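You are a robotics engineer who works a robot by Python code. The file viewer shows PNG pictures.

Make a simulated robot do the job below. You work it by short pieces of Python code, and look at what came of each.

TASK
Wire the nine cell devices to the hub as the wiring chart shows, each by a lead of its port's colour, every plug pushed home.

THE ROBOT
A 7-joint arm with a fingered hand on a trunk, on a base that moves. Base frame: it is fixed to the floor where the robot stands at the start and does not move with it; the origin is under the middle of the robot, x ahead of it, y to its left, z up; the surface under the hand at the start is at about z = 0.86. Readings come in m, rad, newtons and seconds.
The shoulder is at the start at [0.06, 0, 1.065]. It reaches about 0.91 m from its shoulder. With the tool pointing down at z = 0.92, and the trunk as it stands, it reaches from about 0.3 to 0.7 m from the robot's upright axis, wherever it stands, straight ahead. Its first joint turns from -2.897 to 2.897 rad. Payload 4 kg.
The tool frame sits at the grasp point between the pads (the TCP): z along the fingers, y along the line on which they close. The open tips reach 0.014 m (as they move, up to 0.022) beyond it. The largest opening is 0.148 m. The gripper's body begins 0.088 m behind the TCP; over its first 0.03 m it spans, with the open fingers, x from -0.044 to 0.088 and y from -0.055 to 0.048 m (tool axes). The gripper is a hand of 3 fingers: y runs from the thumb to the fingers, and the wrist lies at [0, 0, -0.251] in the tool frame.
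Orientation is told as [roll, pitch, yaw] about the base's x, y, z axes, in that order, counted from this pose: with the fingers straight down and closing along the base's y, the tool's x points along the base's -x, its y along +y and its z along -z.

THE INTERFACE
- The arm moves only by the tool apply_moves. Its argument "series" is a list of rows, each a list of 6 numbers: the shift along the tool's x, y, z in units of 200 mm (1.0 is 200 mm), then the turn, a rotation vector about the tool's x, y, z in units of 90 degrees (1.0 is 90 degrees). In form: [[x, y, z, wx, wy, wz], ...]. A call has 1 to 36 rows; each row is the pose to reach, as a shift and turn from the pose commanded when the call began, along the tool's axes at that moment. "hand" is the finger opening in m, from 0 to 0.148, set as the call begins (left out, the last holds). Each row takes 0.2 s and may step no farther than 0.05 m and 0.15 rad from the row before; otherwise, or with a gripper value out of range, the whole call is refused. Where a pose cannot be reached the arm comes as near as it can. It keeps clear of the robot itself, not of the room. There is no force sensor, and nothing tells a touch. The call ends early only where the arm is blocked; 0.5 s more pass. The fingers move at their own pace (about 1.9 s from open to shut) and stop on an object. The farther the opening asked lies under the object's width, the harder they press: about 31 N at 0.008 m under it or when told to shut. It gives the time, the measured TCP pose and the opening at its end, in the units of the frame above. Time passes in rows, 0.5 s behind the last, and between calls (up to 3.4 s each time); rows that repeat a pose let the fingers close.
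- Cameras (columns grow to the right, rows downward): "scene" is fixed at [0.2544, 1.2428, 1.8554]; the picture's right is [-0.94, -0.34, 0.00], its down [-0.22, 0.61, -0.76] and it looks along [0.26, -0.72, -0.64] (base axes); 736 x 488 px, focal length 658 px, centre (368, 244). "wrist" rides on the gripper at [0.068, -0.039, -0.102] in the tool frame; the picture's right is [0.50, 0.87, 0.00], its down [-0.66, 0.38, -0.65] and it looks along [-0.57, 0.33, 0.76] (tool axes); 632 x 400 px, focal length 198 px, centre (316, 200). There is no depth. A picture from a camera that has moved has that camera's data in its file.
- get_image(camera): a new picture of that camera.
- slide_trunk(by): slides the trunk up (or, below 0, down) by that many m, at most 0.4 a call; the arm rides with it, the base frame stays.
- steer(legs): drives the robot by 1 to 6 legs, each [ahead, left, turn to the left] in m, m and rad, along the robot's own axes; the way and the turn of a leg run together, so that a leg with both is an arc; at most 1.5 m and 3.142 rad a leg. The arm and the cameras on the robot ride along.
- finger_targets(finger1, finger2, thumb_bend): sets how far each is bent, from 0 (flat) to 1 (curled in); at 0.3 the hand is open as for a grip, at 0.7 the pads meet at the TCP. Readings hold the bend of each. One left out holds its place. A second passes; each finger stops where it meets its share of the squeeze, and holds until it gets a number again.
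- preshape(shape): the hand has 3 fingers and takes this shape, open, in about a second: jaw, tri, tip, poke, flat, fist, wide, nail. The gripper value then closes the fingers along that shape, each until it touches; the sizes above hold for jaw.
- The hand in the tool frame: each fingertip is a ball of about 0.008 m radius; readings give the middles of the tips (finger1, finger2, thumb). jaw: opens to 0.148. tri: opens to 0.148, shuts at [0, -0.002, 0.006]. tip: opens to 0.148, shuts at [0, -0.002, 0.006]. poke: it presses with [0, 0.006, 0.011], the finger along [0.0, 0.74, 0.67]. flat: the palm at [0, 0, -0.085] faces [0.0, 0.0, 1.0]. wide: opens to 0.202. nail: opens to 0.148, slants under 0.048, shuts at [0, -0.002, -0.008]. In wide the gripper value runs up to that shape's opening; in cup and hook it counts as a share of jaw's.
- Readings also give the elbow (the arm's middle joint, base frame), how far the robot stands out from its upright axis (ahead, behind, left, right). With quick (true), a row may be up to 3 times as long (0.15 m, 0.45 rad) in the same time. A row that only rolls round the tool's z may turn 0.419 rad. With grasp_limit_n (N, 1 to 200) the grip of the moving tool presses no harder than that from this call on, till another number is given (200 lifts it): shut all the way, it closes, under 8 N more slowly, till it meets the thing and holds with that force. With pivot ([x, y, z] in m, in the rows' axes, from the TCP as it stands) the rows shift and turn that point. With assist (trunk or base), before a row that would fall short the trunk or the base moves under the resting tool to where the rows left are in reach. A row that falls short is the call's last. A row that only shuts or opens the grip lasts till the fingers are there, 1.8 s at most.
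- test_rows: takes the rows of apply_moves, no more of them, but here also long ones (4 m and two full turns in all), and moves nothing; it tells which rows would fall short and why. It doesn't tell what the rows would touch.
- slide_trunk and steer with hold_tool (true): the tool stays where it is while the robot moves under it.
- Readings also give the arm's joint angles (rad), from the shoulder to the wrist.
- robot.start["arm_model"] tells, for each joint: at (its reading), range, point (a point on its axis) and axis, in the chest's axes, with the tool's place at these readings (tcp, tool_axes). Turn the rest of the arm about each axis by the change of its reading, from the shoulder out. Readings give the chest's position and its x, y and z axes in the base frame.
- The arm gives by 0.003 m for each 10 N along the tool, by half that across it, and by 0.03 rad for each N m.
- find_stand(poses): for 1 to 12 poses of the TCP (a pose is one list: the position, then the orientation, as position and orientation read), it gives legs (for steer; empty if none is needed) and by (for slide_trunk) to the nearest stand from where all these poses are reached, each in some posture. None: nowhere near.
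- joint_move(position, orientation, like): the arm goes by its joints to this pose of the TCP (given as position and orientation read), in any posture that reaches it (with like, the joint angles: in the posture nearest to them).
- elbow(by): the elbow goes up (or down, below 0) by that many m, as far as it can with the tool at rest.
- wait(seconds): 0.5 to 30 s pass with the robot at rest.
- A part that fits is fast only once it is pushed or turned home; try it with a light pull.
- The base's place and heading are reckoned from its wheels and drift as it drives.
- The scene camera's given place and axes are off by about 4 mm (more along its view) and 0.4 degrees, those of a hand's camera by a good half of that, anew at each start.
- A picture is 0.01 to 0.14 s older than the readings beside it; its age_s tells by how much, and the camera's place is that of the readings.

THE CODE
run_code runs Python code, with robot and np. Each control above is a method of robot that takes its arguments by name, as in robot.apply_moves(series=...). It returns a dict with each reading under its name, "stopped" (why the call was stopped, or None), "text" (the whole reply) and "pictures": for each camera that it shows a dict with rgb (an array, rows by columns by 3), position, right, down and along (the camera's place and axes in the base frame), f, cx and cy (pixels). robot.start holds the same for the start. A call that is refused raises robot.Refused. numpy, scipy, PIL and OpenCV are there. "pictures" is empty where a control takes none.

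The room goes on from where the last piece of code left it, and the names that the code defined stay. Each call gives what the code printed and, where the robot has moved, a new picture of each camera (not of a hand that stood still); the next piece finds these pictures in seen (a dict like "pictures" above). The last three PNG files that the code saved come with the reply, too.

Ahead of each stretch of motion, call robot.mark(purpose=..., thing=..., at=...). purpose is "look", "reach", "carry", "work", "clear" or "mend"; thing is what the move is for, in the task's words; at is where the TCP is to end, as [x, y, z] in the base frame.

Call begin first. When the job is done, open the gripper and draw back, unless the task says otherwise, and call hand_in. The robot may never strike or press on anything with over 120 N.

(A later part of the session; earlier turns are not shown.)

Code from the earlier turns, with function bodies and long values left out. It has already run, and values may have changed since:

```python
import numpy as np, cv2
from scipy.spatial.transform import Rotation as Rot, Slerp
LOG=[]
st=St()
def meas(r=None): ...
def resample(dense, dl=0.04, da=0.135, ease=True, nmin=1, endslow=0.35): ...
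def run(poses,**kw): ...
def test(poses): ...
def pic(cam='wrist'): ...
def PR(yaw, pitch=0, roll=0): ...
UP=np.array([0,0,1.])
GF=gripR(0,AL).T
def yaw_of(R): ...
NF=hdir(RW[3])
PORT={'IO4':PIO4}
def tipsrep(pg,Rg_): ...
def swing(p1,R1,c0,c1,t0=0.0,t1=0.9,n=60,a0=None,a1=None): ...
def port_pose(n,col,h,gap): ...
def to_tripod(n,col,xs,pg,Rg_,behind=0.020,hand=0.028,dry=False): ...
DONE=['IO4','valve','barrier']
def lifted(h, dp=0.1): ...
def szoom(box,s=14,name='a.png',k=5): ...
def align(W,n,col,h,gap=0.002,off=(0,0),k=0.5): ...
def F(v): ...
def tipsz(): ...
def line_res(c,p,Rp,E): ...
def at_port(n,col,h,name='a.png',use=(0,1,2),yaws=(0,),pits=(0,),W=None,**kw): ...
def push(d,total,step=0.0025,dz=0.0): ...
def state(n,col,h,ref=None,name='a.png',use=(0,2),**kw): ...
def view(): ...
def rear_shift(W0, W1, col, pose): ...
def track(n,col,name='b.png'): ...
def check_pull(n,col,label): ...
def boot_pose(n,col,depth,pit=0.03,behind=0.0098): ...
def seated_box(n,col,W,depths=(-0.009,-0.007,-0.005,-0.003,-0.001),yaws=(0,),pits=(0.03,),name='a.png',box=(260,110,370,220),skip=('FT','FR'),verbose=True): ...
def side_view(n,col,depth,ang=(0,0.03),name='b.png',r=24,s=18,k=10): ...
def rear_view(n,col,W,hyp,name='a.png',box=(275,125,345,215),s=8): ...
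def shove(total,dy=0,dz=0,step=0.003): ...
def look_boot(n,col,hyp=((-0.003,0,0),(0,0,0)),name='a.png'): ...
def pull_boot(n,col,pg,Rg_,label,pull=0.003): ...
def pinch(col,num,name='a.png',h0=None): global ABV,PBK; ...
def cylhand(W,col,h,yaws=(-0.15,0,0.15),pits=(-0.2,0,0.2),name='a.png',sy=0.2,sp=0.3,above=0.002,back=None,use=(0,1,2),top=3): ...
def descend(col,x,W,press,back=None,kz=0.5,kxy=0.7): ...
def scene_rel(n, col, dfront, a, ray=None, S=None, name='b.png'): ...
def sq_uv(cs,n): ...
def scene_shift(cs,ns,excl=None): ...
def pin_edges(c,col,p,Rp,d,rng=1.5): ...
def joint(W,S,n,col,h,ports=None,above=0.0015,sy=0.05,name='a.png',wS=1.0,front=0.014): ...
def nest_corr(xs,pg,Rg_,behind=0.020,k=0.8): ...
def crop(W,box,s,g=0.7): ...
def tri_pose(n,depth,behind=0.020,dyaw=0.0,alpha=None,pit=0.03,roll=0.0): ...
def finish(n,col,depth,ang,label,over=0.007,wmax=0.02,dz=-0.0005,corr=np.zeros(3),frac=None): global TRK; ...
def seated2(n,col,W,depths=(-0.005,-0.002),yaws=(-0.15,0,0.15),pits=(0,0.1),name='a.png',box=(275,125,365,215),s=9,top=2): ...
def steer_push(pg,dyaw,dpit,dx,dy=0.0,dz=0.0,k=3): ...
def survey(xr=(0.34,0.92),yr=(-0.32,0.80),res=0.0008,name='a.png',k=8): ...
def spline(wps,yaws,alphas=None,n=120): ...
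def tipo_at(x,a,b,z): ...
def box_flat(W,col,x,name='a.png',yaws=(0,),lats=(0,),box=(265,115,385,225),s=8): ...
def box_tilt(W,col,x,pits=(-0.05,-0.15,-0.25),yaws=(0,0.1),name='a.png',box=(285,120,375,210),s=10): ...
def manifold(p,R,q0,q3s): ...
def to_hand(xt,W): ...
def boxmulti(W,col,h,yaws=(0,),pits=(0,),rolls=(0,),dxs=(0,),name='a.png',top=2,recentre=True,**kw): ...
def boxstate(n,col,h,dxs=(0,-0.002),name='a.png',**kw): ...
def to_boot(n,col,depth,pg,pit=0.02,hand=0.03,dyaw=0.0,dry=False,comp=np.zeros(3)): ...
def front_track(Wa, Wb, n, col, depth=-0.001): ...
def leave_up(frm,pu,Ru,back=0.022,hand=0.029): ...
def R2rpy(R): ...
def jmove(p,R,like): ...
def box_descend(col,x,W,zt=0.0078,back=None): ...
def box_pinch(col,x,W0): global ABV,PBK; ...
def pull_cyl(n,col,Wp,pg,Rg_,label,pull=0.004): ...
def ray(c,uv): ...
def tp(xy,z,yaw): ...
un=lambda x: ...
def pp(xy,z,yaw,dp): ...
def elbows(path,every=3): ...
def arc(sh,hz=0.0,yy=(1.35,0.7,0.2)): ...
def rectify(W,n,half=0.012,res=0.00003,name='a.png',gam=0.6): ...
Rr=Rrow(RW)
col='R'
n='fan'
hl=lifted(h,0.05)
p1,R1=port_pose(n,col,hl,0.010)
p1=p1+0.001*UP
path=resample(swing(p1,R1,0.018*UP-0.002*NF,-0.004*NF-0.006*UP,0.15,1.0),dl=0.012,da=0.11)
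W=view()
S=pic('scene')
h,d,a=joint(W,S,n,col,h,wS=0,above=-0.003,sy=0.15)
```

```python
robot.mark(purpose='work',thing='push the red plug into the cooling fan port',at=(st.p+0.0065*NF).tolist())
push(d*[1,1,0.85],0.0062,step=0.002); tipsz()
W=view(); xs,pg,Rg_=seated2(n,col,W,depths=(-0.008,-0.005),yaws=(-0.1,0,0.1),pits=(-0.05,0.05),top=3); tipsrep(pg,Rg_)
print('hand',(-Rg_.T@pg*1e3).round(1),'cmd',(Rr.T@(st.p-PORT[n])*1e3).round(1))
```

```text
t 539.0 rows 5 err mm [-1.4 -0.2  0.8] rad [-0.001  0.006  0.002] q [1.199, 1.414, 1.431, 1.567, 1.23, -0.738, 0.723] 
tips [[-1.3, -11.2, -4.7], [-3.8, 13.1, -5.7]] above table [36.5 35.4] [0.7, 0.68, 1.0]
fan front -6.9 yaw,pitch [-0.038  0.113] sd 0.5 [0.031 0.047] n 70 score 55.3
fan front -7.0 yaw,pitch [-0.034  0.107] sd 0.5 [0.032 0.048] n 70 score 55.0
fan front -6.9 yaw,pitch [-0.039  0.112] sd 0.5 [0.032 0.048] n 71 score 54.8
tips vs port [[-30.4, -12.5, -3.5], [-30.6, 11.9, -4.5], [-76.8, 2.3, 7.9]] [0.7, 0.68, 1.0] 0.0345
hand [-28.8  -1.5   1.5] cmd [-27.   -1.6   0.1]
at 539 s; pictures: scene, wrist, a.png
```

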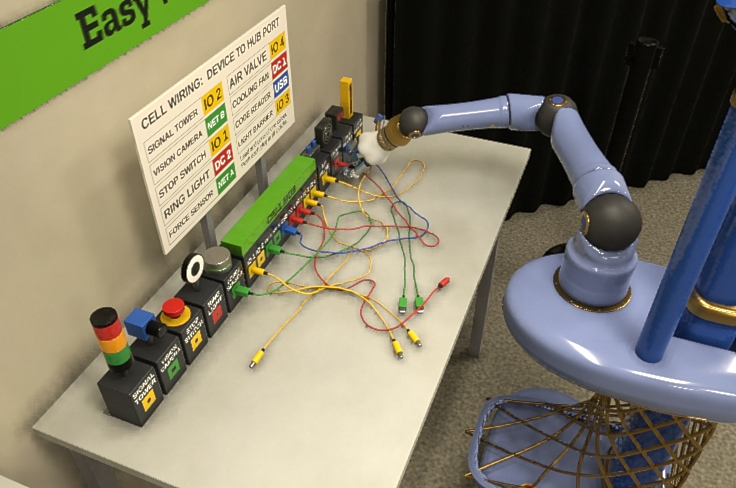

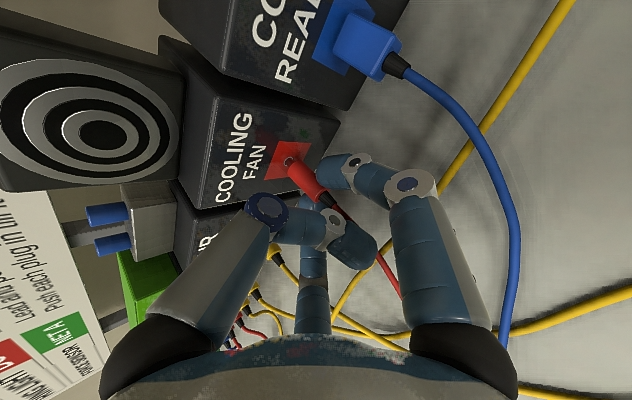

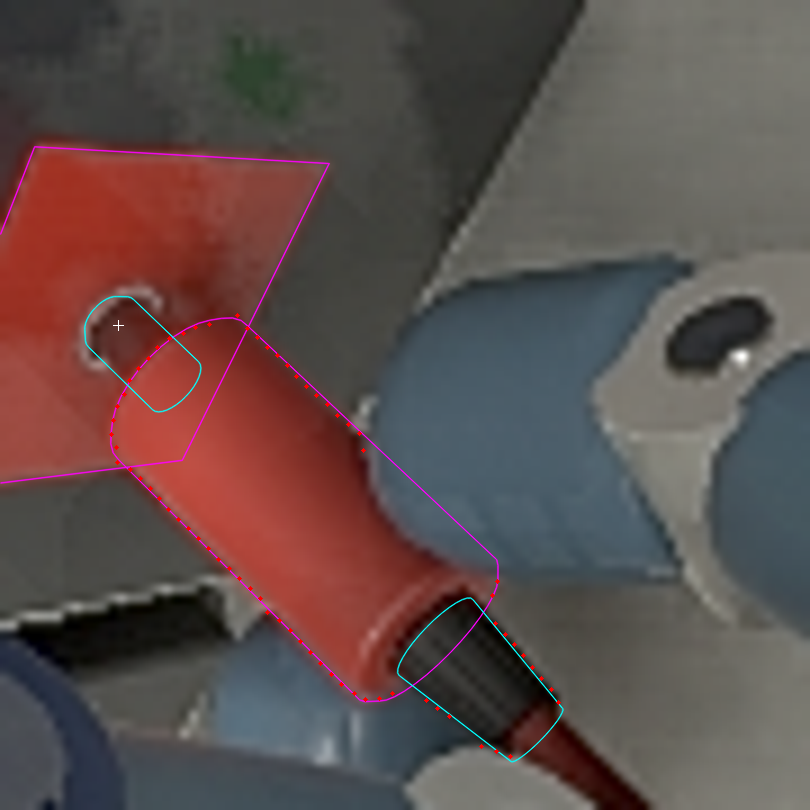

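```python
G=st.R@GF; port=st.p+G@pg
dR=Rot.from_matrix(Rr@PR(-0.005,-0.055)@Rr.T).as_matrix(); pl=port+dR@(st.p-port); Rl=dR@st.R
run([(pl,Rl),(pl+0.001*NF,Rl),(pl+0.0025*NF,Rl)]); tipsz()
W=view(); xs,pg,Rg_=seated2(n,col,W,depths=(-0.008,-0.005),yaws=(-0.1,0,0.1),pits=(-0.05,0.05),top=3); tipsrep(pg,Rg_)
print('hand',(-Rg_.T@pg*1e3).round(1),'cmd',(Rr.T@(st.p-PORT[n])*1e3).round(1))
```

```text
t 540.0 rows 3 err mm [-3.3 -0.5  0.9] rad [-0.002 -0.002  0.008] q [1.169, 1.396, 1.431, 1.52, 1.316, -0.777, 0.66] 
tips [[-1.8, -10.7, -5.1], [-4.4, 14.0, -7.1]] above table [37.8 35.6] [0.69, 0.68, 1.0]
fan front -5.9 yaw,pitch [-0.032  0.077] sd 0.4 [0.029 0.044] n 71 score 59.1
fan front -5.9 yaw,pitch [-0.034  0.079] sd 0.4 [0.031 0.047] n 73 score 58.7
fan front -5.9 yaw,pitch [-0.034  0.078] sd 0.4 [0.031 0.047] n 73 score 58.6
tips vs port [[-29.2, -12.2, -2.1], [-29.3, 12.7, -4.2], [-74.5, 2.1, 12.0]] [0.69, 0.68, 1.0] 0.0344
hand [-27.   -1.6   3.3] cmd [-24.4  -1.4   1.7]
at 540 s; pictures: scene, wrist, a.png
```

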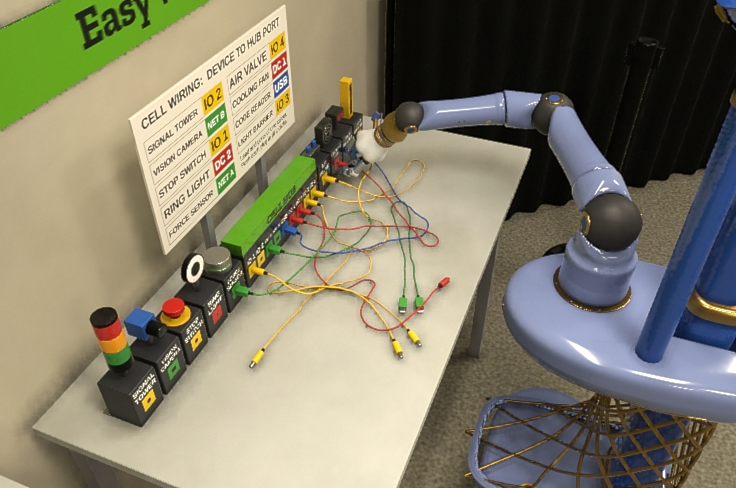

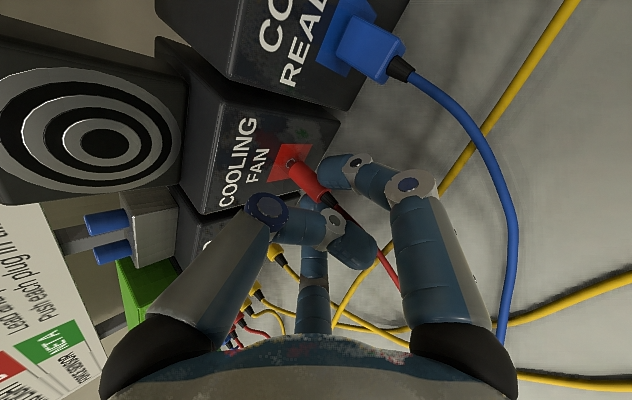

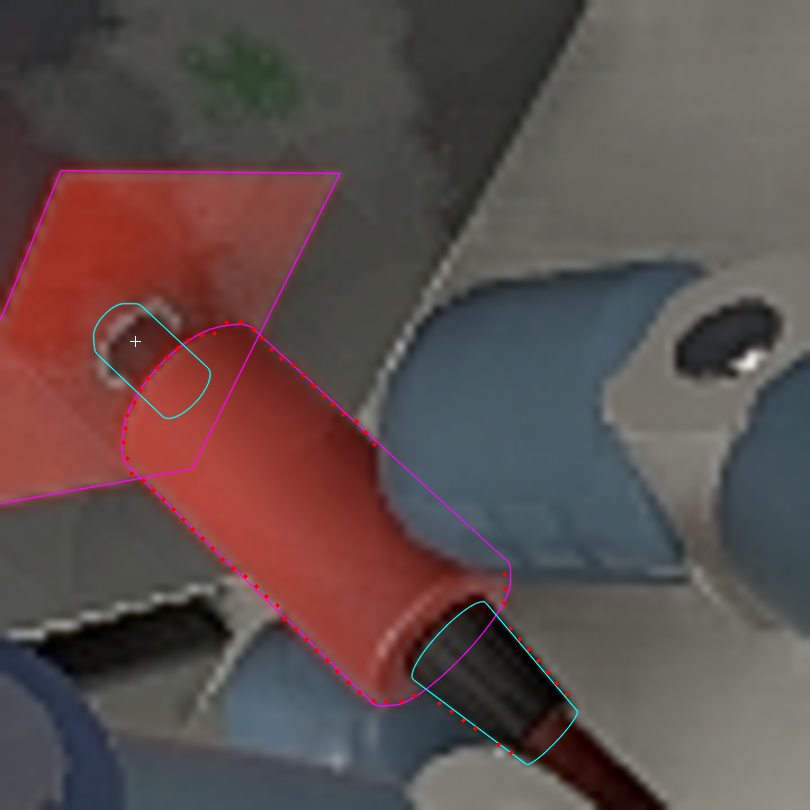

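```python
run([(st.p+Rr@np.array([v,-0.0002,z]),st.R) for v,z in((0.001,0.0007),(0.0025,0.0009))]); tipsz()
W=view(); xs,pg,Rg_=seated2(n,col,W,depths=(-0.006,-0.004),yaws=(-0.1,0,0.1),pits=(-0.05,0.05),top=3); tipsrep(pg,Rg_)
print('hand',(-Rg_.T@pg*1e3).round(1),'cmd',(Rr.T@(st.p-PORT[n])*1e3).round(1))
```

```text
t 540.7 rows 2 err mm [-3.3 -1.1  2.3] rad [-0.003 -0.001  0.008] q [1.162, 1.395, 1.433, 1.504, 1.326, -0.778, 0.648] 
tips [[-2.6, -11.4, -6.4], [-5.3, 13.4, -7.8]] above table [38.8 37.1] [0.69, 0.67, 1.0]
fan front -4.8 yaw,pitch [0.001 0.049] sd 0.4 [0.032 0.051] n 73 score 58.5
fan front -4.8 yaw,pitch [0.001 0.048] sd 0.4 [0.032 0.051] n 73 score 58.2
fan front -4.7 yaw,pitch [-0.003  0.05 ] sd 0.4 [0.033 0.051] n 72 score 58.2
tips vs port [[-27.6, -13.4, -2.2], [-27.8, 11.5, -3.8], [-72.1, 1.5, 13.2]] [0.69, 0.67, 1.0] 0.034
hand [-24.6  -2.2   4.4] cmd [-21.9  -1.6   2.6]
at 541 s; pictures: scene, wrist, a.png
```

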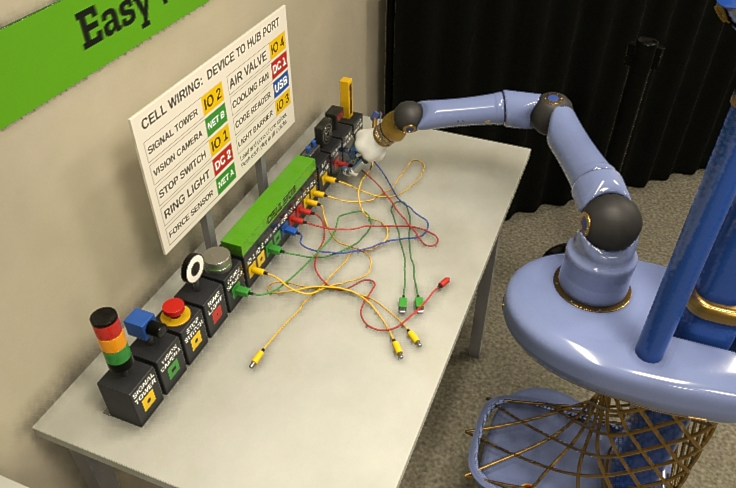

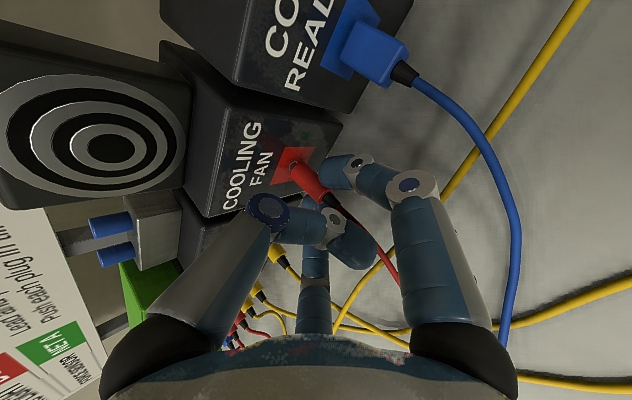

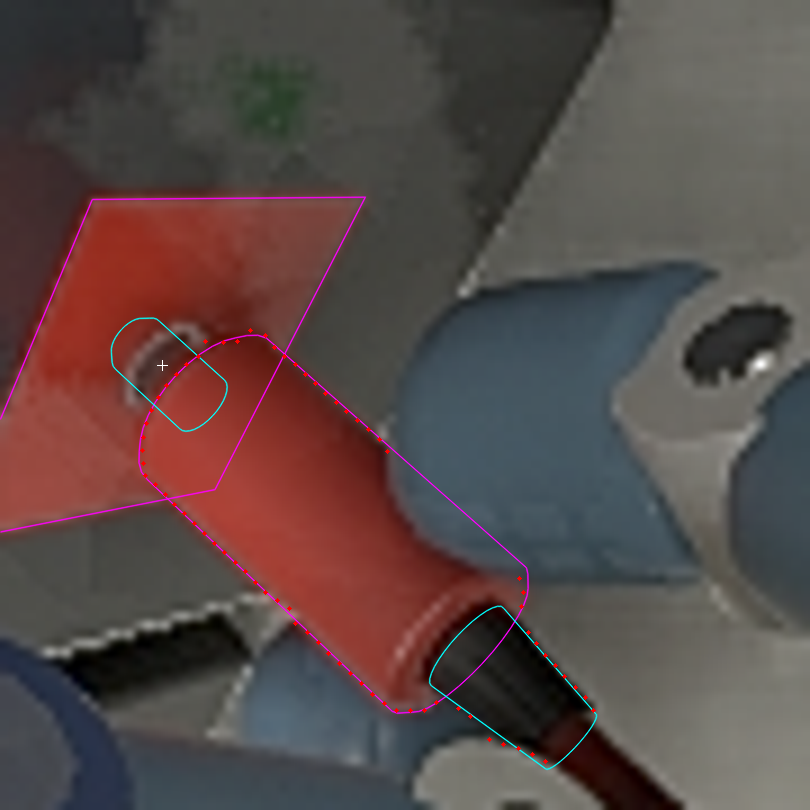

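```python
run([(st.p+Rr@np.array([v,y,z]),st.R) for v,y,z in((0.0015,0.0006,0.0007),(0.003,0.0008,0.001),(0.0045,0.0008,0.001))]); tipsz()
W=view(); xs,pg,Rg_=seated2(n,col,W,depths=(-0.005,-0.002),yaws=(-0.1,0,0.1),pits=(-0.05,0.05),top=3); tipsrep(pg,Rg_)
print('hand',(-Rg_.T@pg*1e3).round(1),'cmd',(Rr.T@(st.p-PORT[n])*1e3).round(1))
```

```text
t 541.9 rows 3 err mm [-2.5  0.7  1.2] rad [0.    0.003 0.008] q [1.145, 1.395, 1.431, 1.482, 1.339, -0.784, 0.637] 
tips [[-3.2, -11.1, -6.2], [-7.7, 12.2, -8.3]] above table [38.8 36.4] [0.69, 0.68, 1.0]
fan front -3.2 yaw,pitch [-0.059  0.047] sd 0.4 [0.032 0.051] n 68 score 47.7
fan front -4.1 yaw,pitch [-0.017 -0.033] sd 0.5 [0.037 0.056] n 67 score 47.5
fan front -4.0 yaw,pitch [-0.022 -0.022] sd 0.5 [0.037 0.058] n 68 score 46.7
tips vs port [[-23.5, -11.9, -1.4], [-25.6, 11.8, -3.8], [-67.4, 2.7, 14.2]] [0.69, 0.68, 1.0] 0.0337
hand [-19.9  -1.1   5.1] cmd [-17.4  -0.8   3.6]
at 542 s; pictures: scene, wrist, a.png
```

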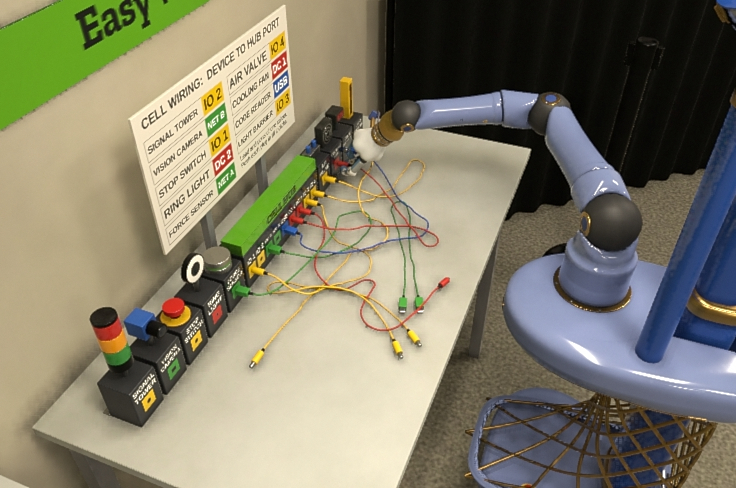

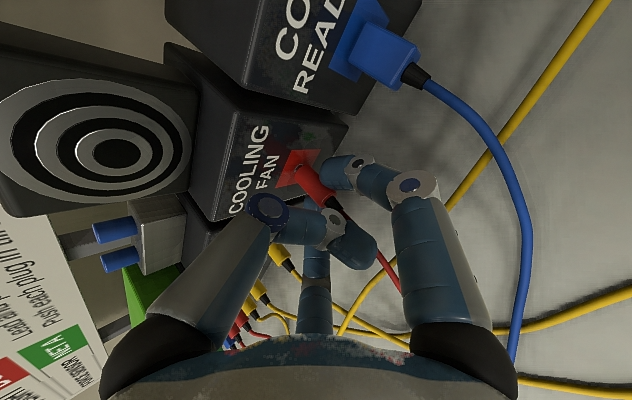

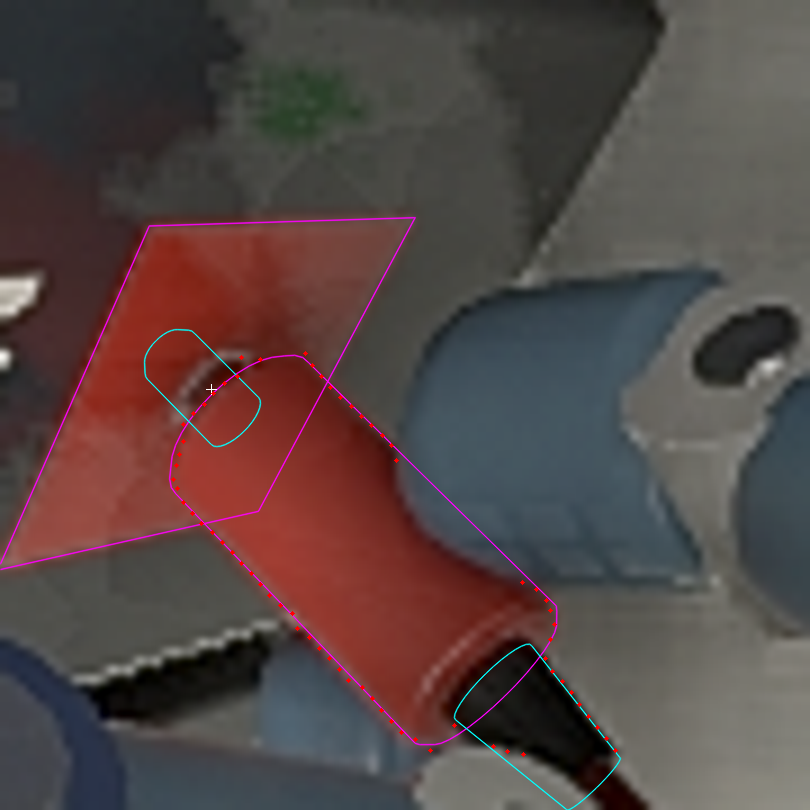

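```python
robot.mark(purpose='work',thing='red plug in the cooling fan: change to a three-finger grip',at=(PORT[n]-0.029*NF).tolist())
st.last=robot.finger_targets(finger1=0.635,finger2=0.635)
W=view(); xs,pg,Rg_=seated2(n,col,W,depths=(-0.005,-0.002),yaws=(-0.1,0,0.1),pits=(-0.05,0.1),top=3)
if xs[0]>-0.006 and abs(xs[1])<0.2 and xs[2]<0.25:
    to_tripod(n,col,xs,pg,Rg_)
    W=view(); xs,pg,Rg_=seated2(n,col,W,depths=(-0.005,-0.002),yaws=(-0.1,0,0.1),pits=(-0.05,0.1),top=3); tipsrep(pg,Rg_); e=nest_corr(xs,pg,Rg_)
```

```text
fan front -3.3 yaw,pitch [-0.097  0.078] sd 0.3 [0.024 0.038] n 82 score 50.3
fan front -3.2 yaw,pitch [-0.102  0.096] sd 0.3 [0.024 0.037] n 86 score 49.7
fan front -3.1 yaw,pitch [-0.114  0.122] sd 0.3 [0.024 0.037] n 76 score 48.6
every row is in reach
fingertips at the last pose, as now bent (base frame): [[0.814, -0.118, 0.888], [0.815, -0.081, 0.888], [0.768, -0.097, 0.885]]
t 545.4 rows 10 err mm [ 0.7 -1.8  0.4] rad [0.003 0.004 0.004] q [1.382, 1.772, 1.51, 1.742, 0.459, -0.485, 0.974] 
fan front -3.8 yaw,pitch [-0.046  0.047] sd 0.7 [0.033 0.033] n 62 score 44.4
fan front -4.2 yaw,pitch [-0.041  0.046] sd 0.7 [0.033 0.033] n 61 score 44.2
fan front -4.1 yaw,pitch [-0.048  0.053] sd 0.7 [0.033 0.033] n 61 score 43.6
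tips vs port [[-25.4, -17.0, -11.8], [-25.8, 19.9, -13.3], [-15.1, 1.2, 18.7]] [0.63, 0.63, 0.62] 0.0279
nest off mm [ 1.3  0.2 -1. ]
at 545 s; pictures: scene, wrist, a.png
```

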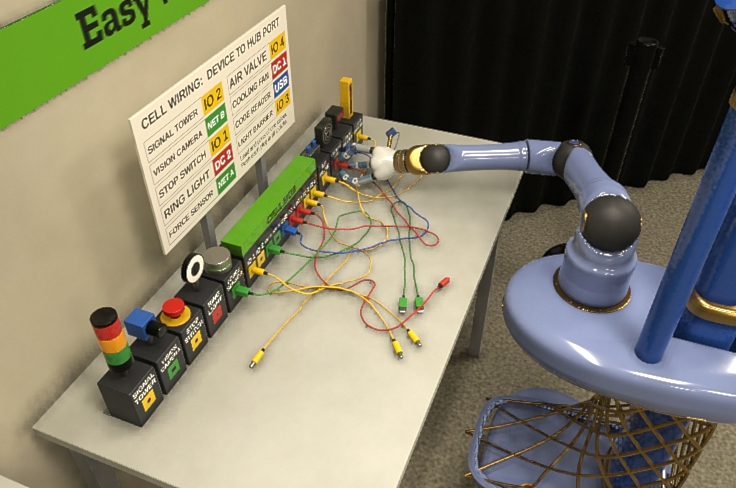

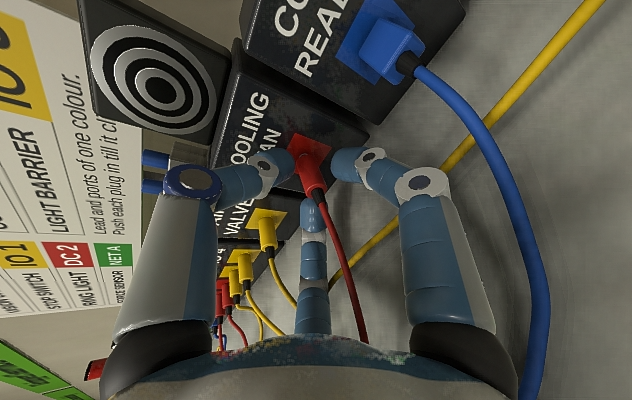

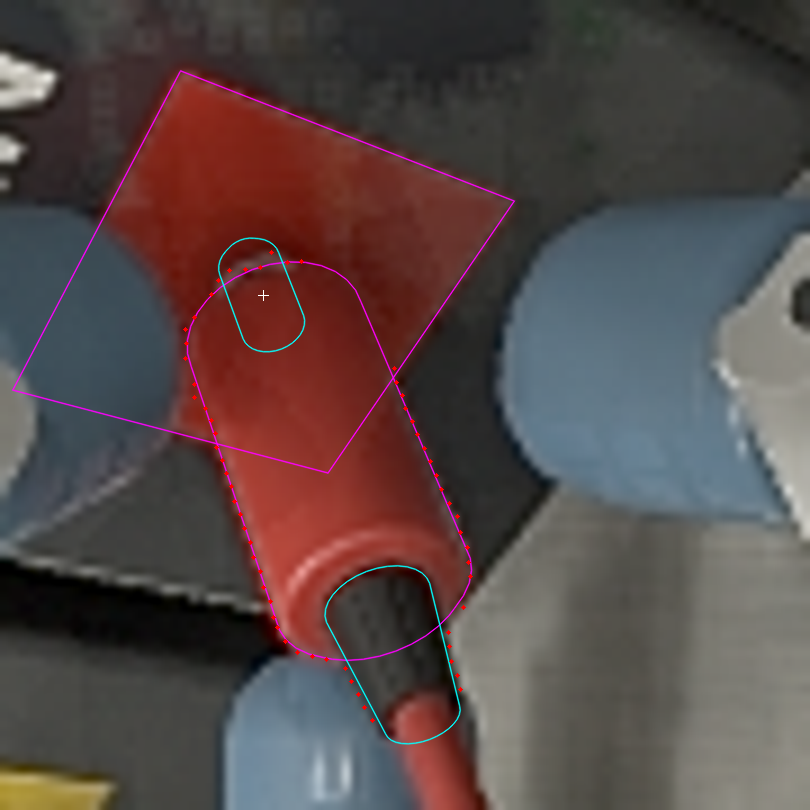

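```python
pn=st.p+Rr@e; run([(pn,st.R)]*3,hand=0.0)
robot.mark(purpose='work',thing='push the red plug home in the cooling fan',at=(st.p+0.012*NF).tolist())
pgn=pg-(st.R@GF).T@(Rr@e)
steer_push(pgn,0.04,-0.04,0.004,k=3); shove(0.008)
W=view(); xs,pg,Rg_=seated2(n,col,W,depths=(-0.003,-0.001,0),yaws=(-0.05,0.05),pits=(-0.03,0.05),top=3); tipsrep(pg,Rg_)
print('hand',(-Rg_.T@pg*1e3).round(1),'lag',((-Rg_.T@pg-Rr.T@(st.p-PORT[n]))*1e3).round(1))
```

```text
t 546.5 rows 3 err mm [-1.5 -0.8  0.9] rad [0.003 0.002 0.001] q [1.388, 1.77, 1.51, 1.749, 0.461, -0.489, 0.974] 
t 547.3 rows 3 err mm [-3.9 -1.1  0.3] rad [-0.001 -0.004 -0.   ] q [1.375, 1.686, 1.466, 1.714, 0.564, -0.424, 0.951] 
t 548.2 rows 3 err mm [-5.8 -0.6  2.1] rad [ 0.    -0.002 -0.   ] q [1.356, 1.677, 1.461, 1.688, 0.578, -0.414, 0.949] 
fan front 1.5 yaw,pitch [-0.085  0.097] sd 0.5 [0.043 0.043] n 39 score 25.8
fan front 0.8 yaw,pitch [-0.035  0.054] sd 0.7 [0.051 0.054] n 37 score 19.9
fan front 0.8 yaw,pitch [-0.03   0.049] sd 0.7 [0.052 0.054] n 37 score 19.5
tips vs port [[-20.1, -10.9, -6.1], [-20.7, 10.3, -5.6], [-16.3, -0.5, 11.6]] [0.69, 0.68, 0.67] 0.0108
hand [-22.8  -0.9   2.6] lag [-4.9 -1.5  2.3]
at 548 s; pictures: scene, wrist, a.png
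```

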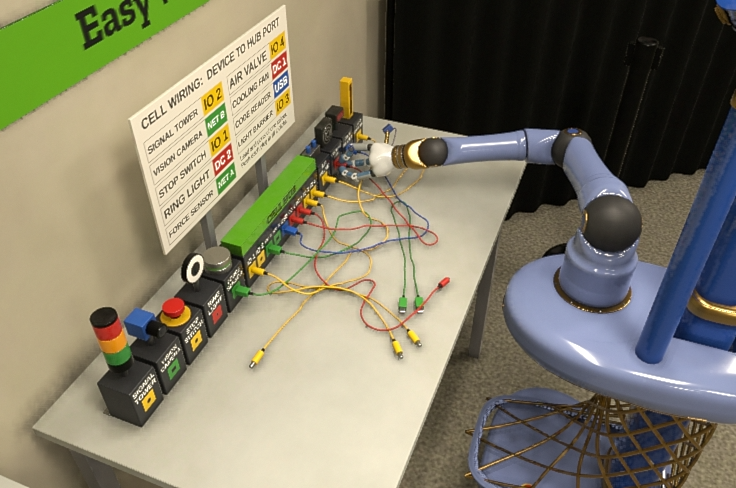

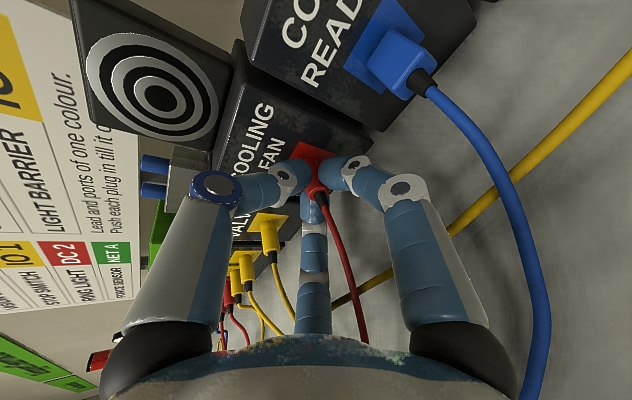

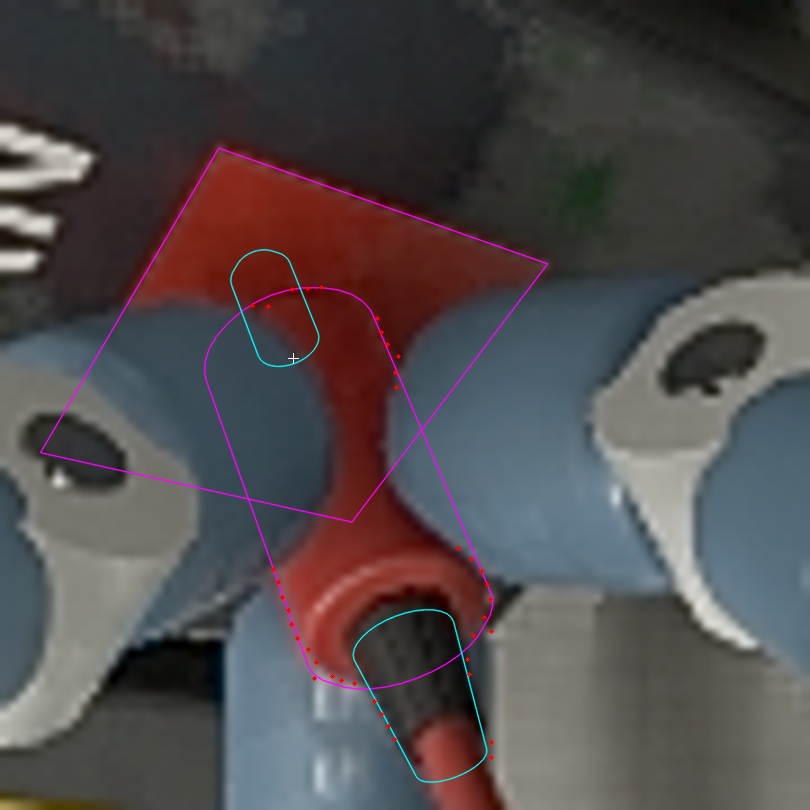

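```python
Wp=W; W,xs,pg,Rg_=pull_cyl(n,col,Wp,pg,Rg_,'the cooling fan',pull=0.0045)
```

```text
t 548.7 rows 2 err mm [ 2.4 -2.1  0.2] rad [-0.001 -0.006  0.006] q [1.368, 1.676, 1.457, 1.698, 0.576, -0.403, 0.948] 
fan front 0.3 yaw,pitch [0.003 0.006] sd 0.8 [0.044 0.045] n 33 score 21.2
fan front 0.6 yaw,pitch [-0.018  0.029] sd 0.8 [0.053 0.053] n 33 score 19.9
fan front 0.5 yaw,pitch [-0.01  0.02] sd 0.8 [0.051 0.052] n 34 score 19.6
tips vs port [[-21.0, -10.8, -5.8], [-20.4, 11.0, -6.0], [-16.7, -0.1, 11.1]] [0.69, 0.68, 0.67] 0.0106
hand moved [-1.2  0.2 -0.5] lag [ 3.3 -0.6  0.6] plug vs hand (np.float64(0.0013883787611840435), np.float64(0.6356146727774605), np.float64(0.995569006083279))
at 549 s; pictures: scene, wrist, a.png
```

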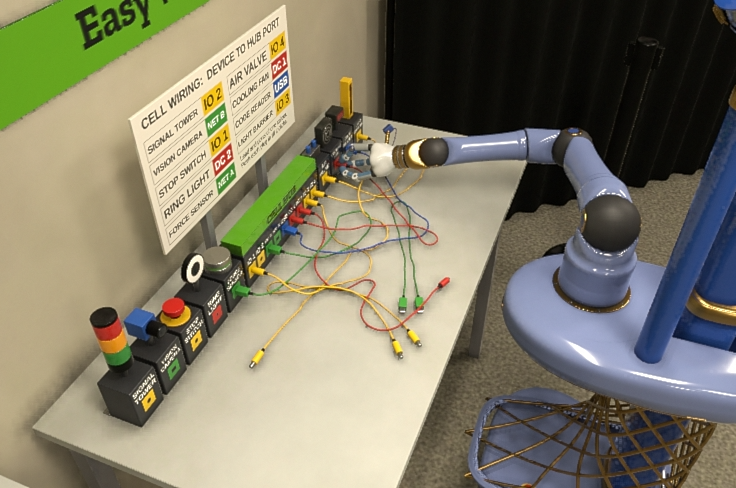

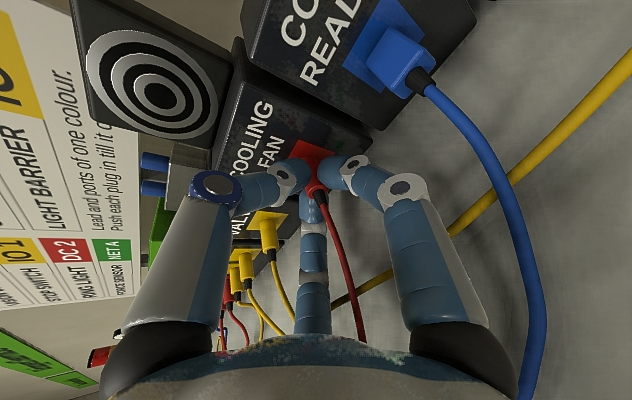

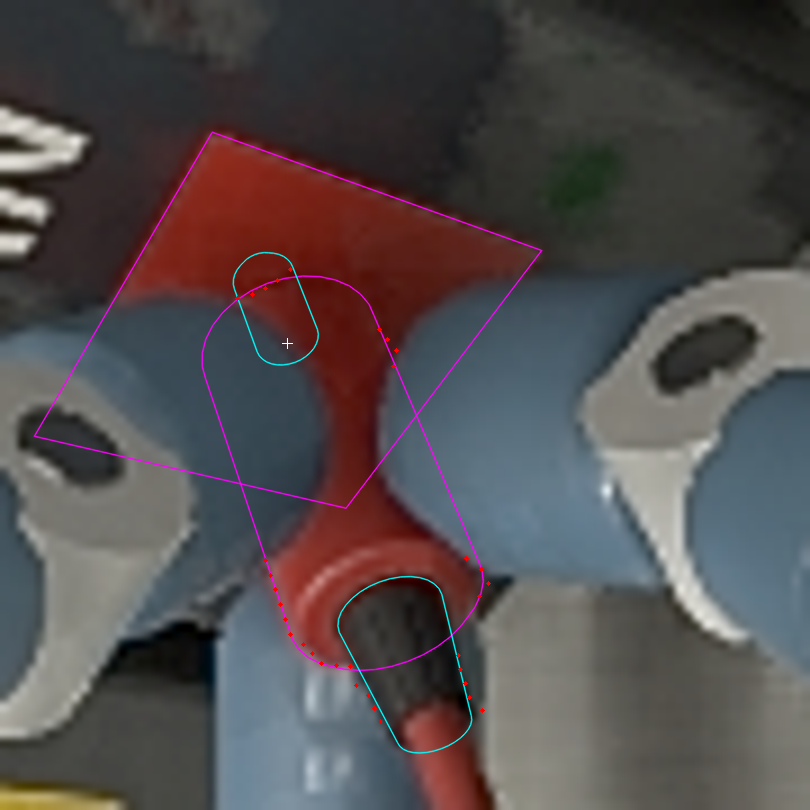

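```python
DONE.append('fan')
S=survey(xr=(0.38,0.90),yr=(-0.12,0.62),res=0.0005,name='a.png',k=12)
szoom((255,240,465,365),s=8,name='b.png',k=12);
```

```text
at 549 s; pictures: a.png, b.png
```

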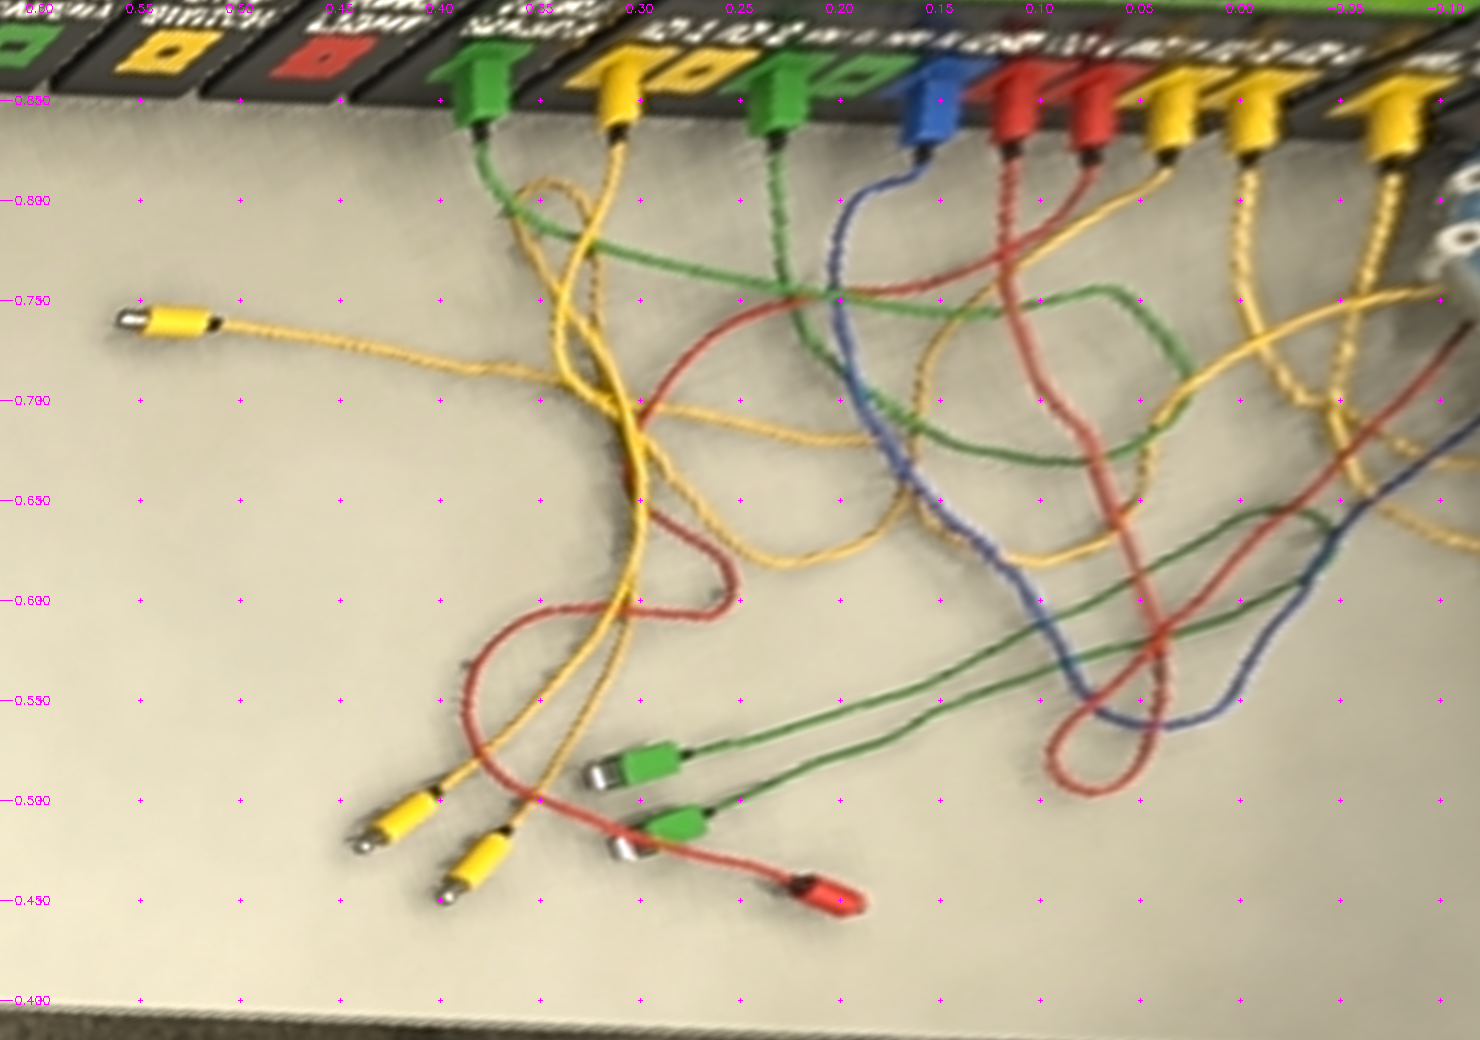

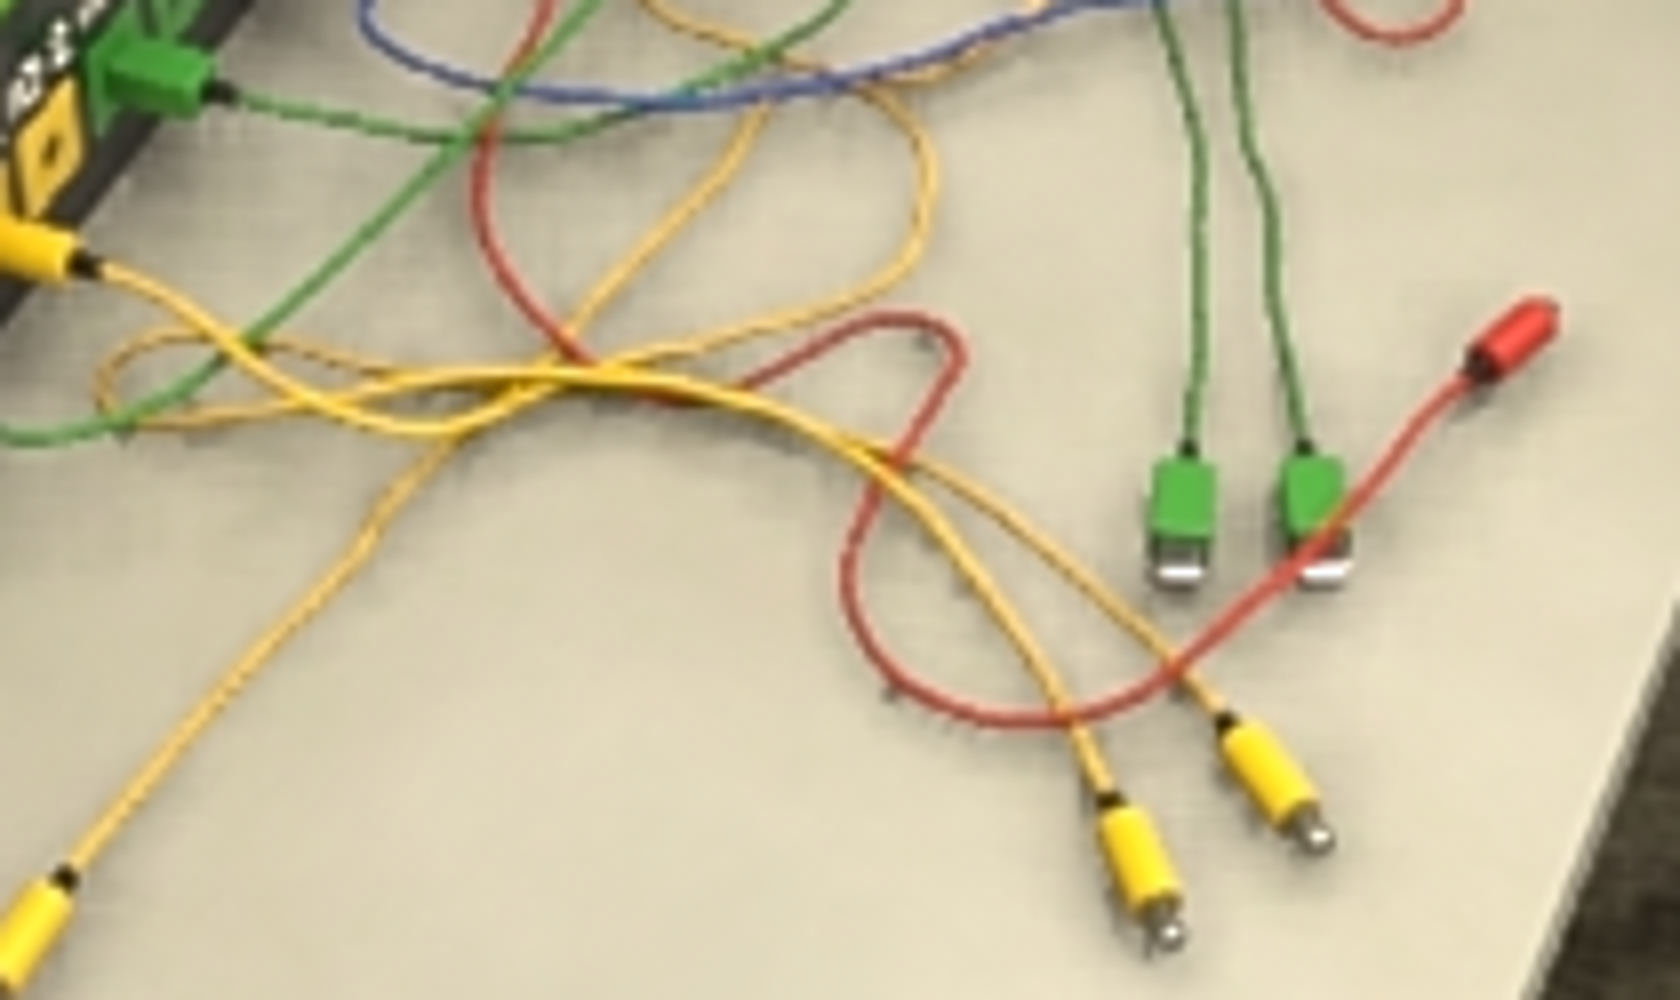

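```python
for i,r in enumerate(LOG):
    if 380<r['t']<470:
        p,R=meas(r); print(i,r['t'],p.round(3),'yaw %.2f alpha %.0f'%(yaw_of(R),np.degrees(np.arccos(-R[2,2]))),np.round(r['joint angles'],2).tolist())
print([ (j['range']) for j in robot.start['arm_model']['joints']] if 'joints' in robot.start['arm_model'] else robot.start['arm_model'])
```

```text
166 381.9 [0.695 0.536 0.88 ] yaw 1.44 alpha 40 [0.16, 0.96, 0.66, 1.46, 0.24, 0.6, 1.71]
167 386.1 [0.798 0.347 0.911] yaw -0.04 alpha 36 [-0.68, 0.81, -0.68, 1.58, 0.88, 0.36, 2.74]
168 387.2 [0.807 0.348 0.911] yaw -0.04 alpha 45 [-0.5, 0.73, -0.38, 1.69, 0.97, 0.01, 2.52]
169 388.8 [0.819 0.347 0.91 ] yaw -0.03 alpha 45 [-0.52, 0.77, -0.42, 1.63, 0.98, 0.06, 2.54]
170 389.9 [0.825 0.344 0.914] yaw 0.04 alpha 37 [-0.58, 0.84, -0.61, 1.48, 0.9, 0.38, 2.62]
171 393.3 [0.808 0.351 0.897] yaw -0.04 alpha 72 [0.0, 0.88, 0.34, 1.9, 0.37, -0.96, 2.74]
172 394.6 [0.809 0.35  0.902] yaw -0.03 alpha 72 [0.0, 0.88, 0.34, 1.9, 0.38, -0.96, 2.74]
173 395.9 [0.811 0.343 0.904] yaw 0.09 alpha 72 [0.19, 0.9, 0.47, 1.92, 0.16, -0.9, 2.7]
174 396.7 [0.815 0.342 0.904] yaw 0.09 alpha 72 [0.24, 0.92, 0.53, 1.9, 0.16, -0.89, 2.64]
175 397.4 [0.82  0.343 0.902] yaw 0.09 alpha 72 [0.24, 0.94, 0.52, 1.87, 0.16, -0.88, 2.64]
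176 398.1 [0.82  0.341 0.902] yaw 0.09 alpha 72 [0.24, 0.93, 0.53, 1.88, 0.16, -0.9, 2.64]
177 399.7 [0.796 0.344 0.904] yaw 0.09 alpha 72 [0.25, 0.9, 0.54, 1.98, 0.17, -0.95, 2.65]
178 403.4 [0.574 0.729 0.911] yaw 1.74 alpha 40 [-0.16, 1.0, 0.82, 1.37, -0.05, 0.64, 2.01]
179 406.2 [0.57  0.734 0.878] yaw 1.75 alpha 40 [-0.18, 1.05, 0.8, 1.37, -0.06, 0.58, 1.98]
180 412.2 [0.791 0.157 0.911] yaw -0.03 alpha 35 [-0.18, 0.73, -0.48, 1.63, 1.08, 0.4, 2.15]
181 413.3 [0.805 0.158 0.911] yaw 0.01 alpha 38 [-0.11, 0.74, -0.4, 1.6, 1.14, 0.37, 2.04]
182 414.6 [0.811 0.155 0.911] yaw 0.01 alpha 37 [-0.11, 0.76, -0.41, 1.57, 1.12, 0.39, 2.06]
183 415.7 [0.815 0.157 0.914] yaw 0.01 alpha 38 [-0.12, 0.76, -0.43, 1.55, 1.11, 0.4, 2.09]
184 416.7 [0.814 0.158 0.919] yaw 0.01 alpha 38 [-0.13, 0.76, -0.43, 1.56, 1.1, 0.4, 2.09]
185 417.6 [0.817 0.158 0.918] yaw 0.01 alpha 38 [-0.13, 0.76, -0.44, 1.54, 1.1, 0.41, 2.1]
186 420.4 [0.798 0.158 0.903] yaw -0.04 alpha 72 [0.94, 1.17, 0.98, 1.97, 0.01, -0.82, 2.2]
187 422.3 [0.776 0.157 0.934] yaw -0.12 alpha 40 [0.45, 0.61, 0.41, 1.77, 2.04, -0.2, 0.94]
188 425.4 [0.787 0.168 0.877] yaw -0.57 alpha 40 [-0.13, 0.76, -0.14, 1.65, 2.01, -0.32, 1.64]
189 427.3 [0.771 0.176 0.881] yaw -0.57 alpha 40 [-0.18, 0.72, -0.18, 1.72, 1.97, -0.3, 1.71]
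190 430.2 [0.781 0.15  0.88 ] yaw -0.80 alpha 40 [-0.13, 0.79, -0.12, 1.57, 2.13, -0.5, 1.7]
191 431.6 [0.783 0.147 0.879] yaw -0.88 alpha 40 [-0.12, 0.83, -0.1, 1.5, 2.19, -0.59, 1.69]
192 435.5 [0.794 0.157 0.907] yaw -0.02 alpha 35 [0.55, 0.77, 0.56, 1.61, 2.31, -0.34, 0.5]
193 436.3 [0.807 0.16  0.914] yaw -0.02 alpha 34 [0.55, 0.79, 0.59, 1.54, 2.32, -0.39, 0.48]
194 437.7 [0.808 0.158 0.91 ] yaw -0.02 alpha 35 [0.55, 0.8, 0.59, 1.53, 2.32, -0.39, 0.47]
195 438.7 [0.811 0.158 0.912] yaw -0.02 alpha 35 [0.55, 0.81, 0.59, 1.52, 2.32, -0.39, 0.47]
196 439.7 [0.812 0.155 0.908] yaw -0.02 alpha 34 [0.55, 0.82, 0.59, 1.52, 2.32, -0.39, 0.46]
197 440.7 [0.814 0.154 0.908] yaw -0.02 alpha 35 [0.55, 0.83, 0.6, 1.5, 2.32, -0.4, 0.46]
198 444.8 [0.788 0.158 0.9  ] yaw -0.04 alpha 75 [1.08, 1.39, 1.14, 2.01, -0.05, -0.89, 1.96]
199 445.9 [0.788 0.157 0.899] yaw -0.04 alpha 75 [1.08, 1.39, 1.14, 2.0, -0.05, -0.88, 1.96]
200 447.5 [0.791 0.157 0.904] yaw -0.04 alpha 75 [1.07, 1.38, 1.14, 2.0, -0.03, -0.87, 1.96]
201 448.9 [0.789 0.157 0.905] yaw -0.04 alpha 75 [1.08, 1.38, 1.14, 2.01, -0.04, -0.88, 1.96]
202 450.2 [0.801 0.154 0.897] yaw -0.04 alpha 75 [1.05, 1.4, 1.14, 1.96, -0.04, -0.86, 1.96]
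203 451.3 [0.803 0.157 0.899] yaw -0.04 alpha 75 [1.05, 1.4, 1.14, 1.96, -0.04, -0.86, 1.96]
204 452.3 [0.802 0.156 0.903] yaw -0.04 alpha 68 [1.01, 1.27, 1.13, 1.94, 0.2, -0.77, 1.9]
205 453.3 [0.81  0.157 0.905] yaw -0.03 alpha 67 [0.99, 1.27, 1.13, 1.9, 0.22, -0.75, 1.9]
206 454.0 [0.809 0.157 0.904] yaw -0.04 alpha 67 [1.0, 1.26, 1.13, 1.92, 0.22, -0.76, 1.9]
207 455.9 [0.779 0.159 0.906] yaw -0.04 alpha 67 [1.06, 1.25, 1.14, 2.04, 0.19, -0.81, 1.92]
208 458.8 [0.772 0.469 0.911] yaw -0.66 alpha 40 [-0.13, 1.16, 0.98, 1.14, 1.52, -1.42, 1.86]
209 461.5 [0.777 0.464 0.88 ] yaw -0.63 alpha 40 [-0.11, 1.2, 0.95, 1.18, 1.48, -1.36, 1.89]
210 467.5 [0.332 0.606 1.076] yaw 2.05 alpha 40 [0.4, 1.25, 2.02, 2.09, 2.25, -1.09, -0.26]
211 469.3 [0.303 0.624 1.111] yaw 2.05 alpha 40 [0.32, 1.17, 2.08, 2.04, 2.29, -1.1, -0.18]
{'at': [0.19583, -0.01501, -0.06877, 1.35228, -0.00122, 1.80432, -1.83574], 'range': [[-2.86234, 2.86234], [-1.46608, 2.05949], [-2.56563, 2.56563], [0.03491, 2.56563], [-2.86234, 2.86234], [-2.00713, 2.00713], [-3.00197, 3.00197]], 'point': [[0.06, 0.0, -0.1617], [0.06, -0.0001, 0.0002], [0.0585, 0.0002, 0.1012], [0.0902, -0.0086, 0.3373], [0.1793, -0.0328, 0.3968], [0.3857, -0.0888, 0.4477], [0.3857, -0.0888, 0.3777]], 'axis': [[0.0, 0.0001, -1.0], [0.1945, 0.9809, 0.0001], [-0.0148, 0.0029, 0.9999], [0.2614, 0.9652, 0.0011], [0.939, -0.2545, 0.2314], [0.2616, 0.9652, 0.0], [0.0001, -0.0001, -1.0]], 'slides': [False, False, False, False, False, False, False], 'tcp': [0.3858, -0.0888, 0.197], 'tool_axes': [[-1.0, -0.0002, -0.0001], [-0.0002, 1.0, -0.0001], [0.0001, -0.0001, -1.0]]}
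at 549 s; pictures: none, as the robot has not moved
```

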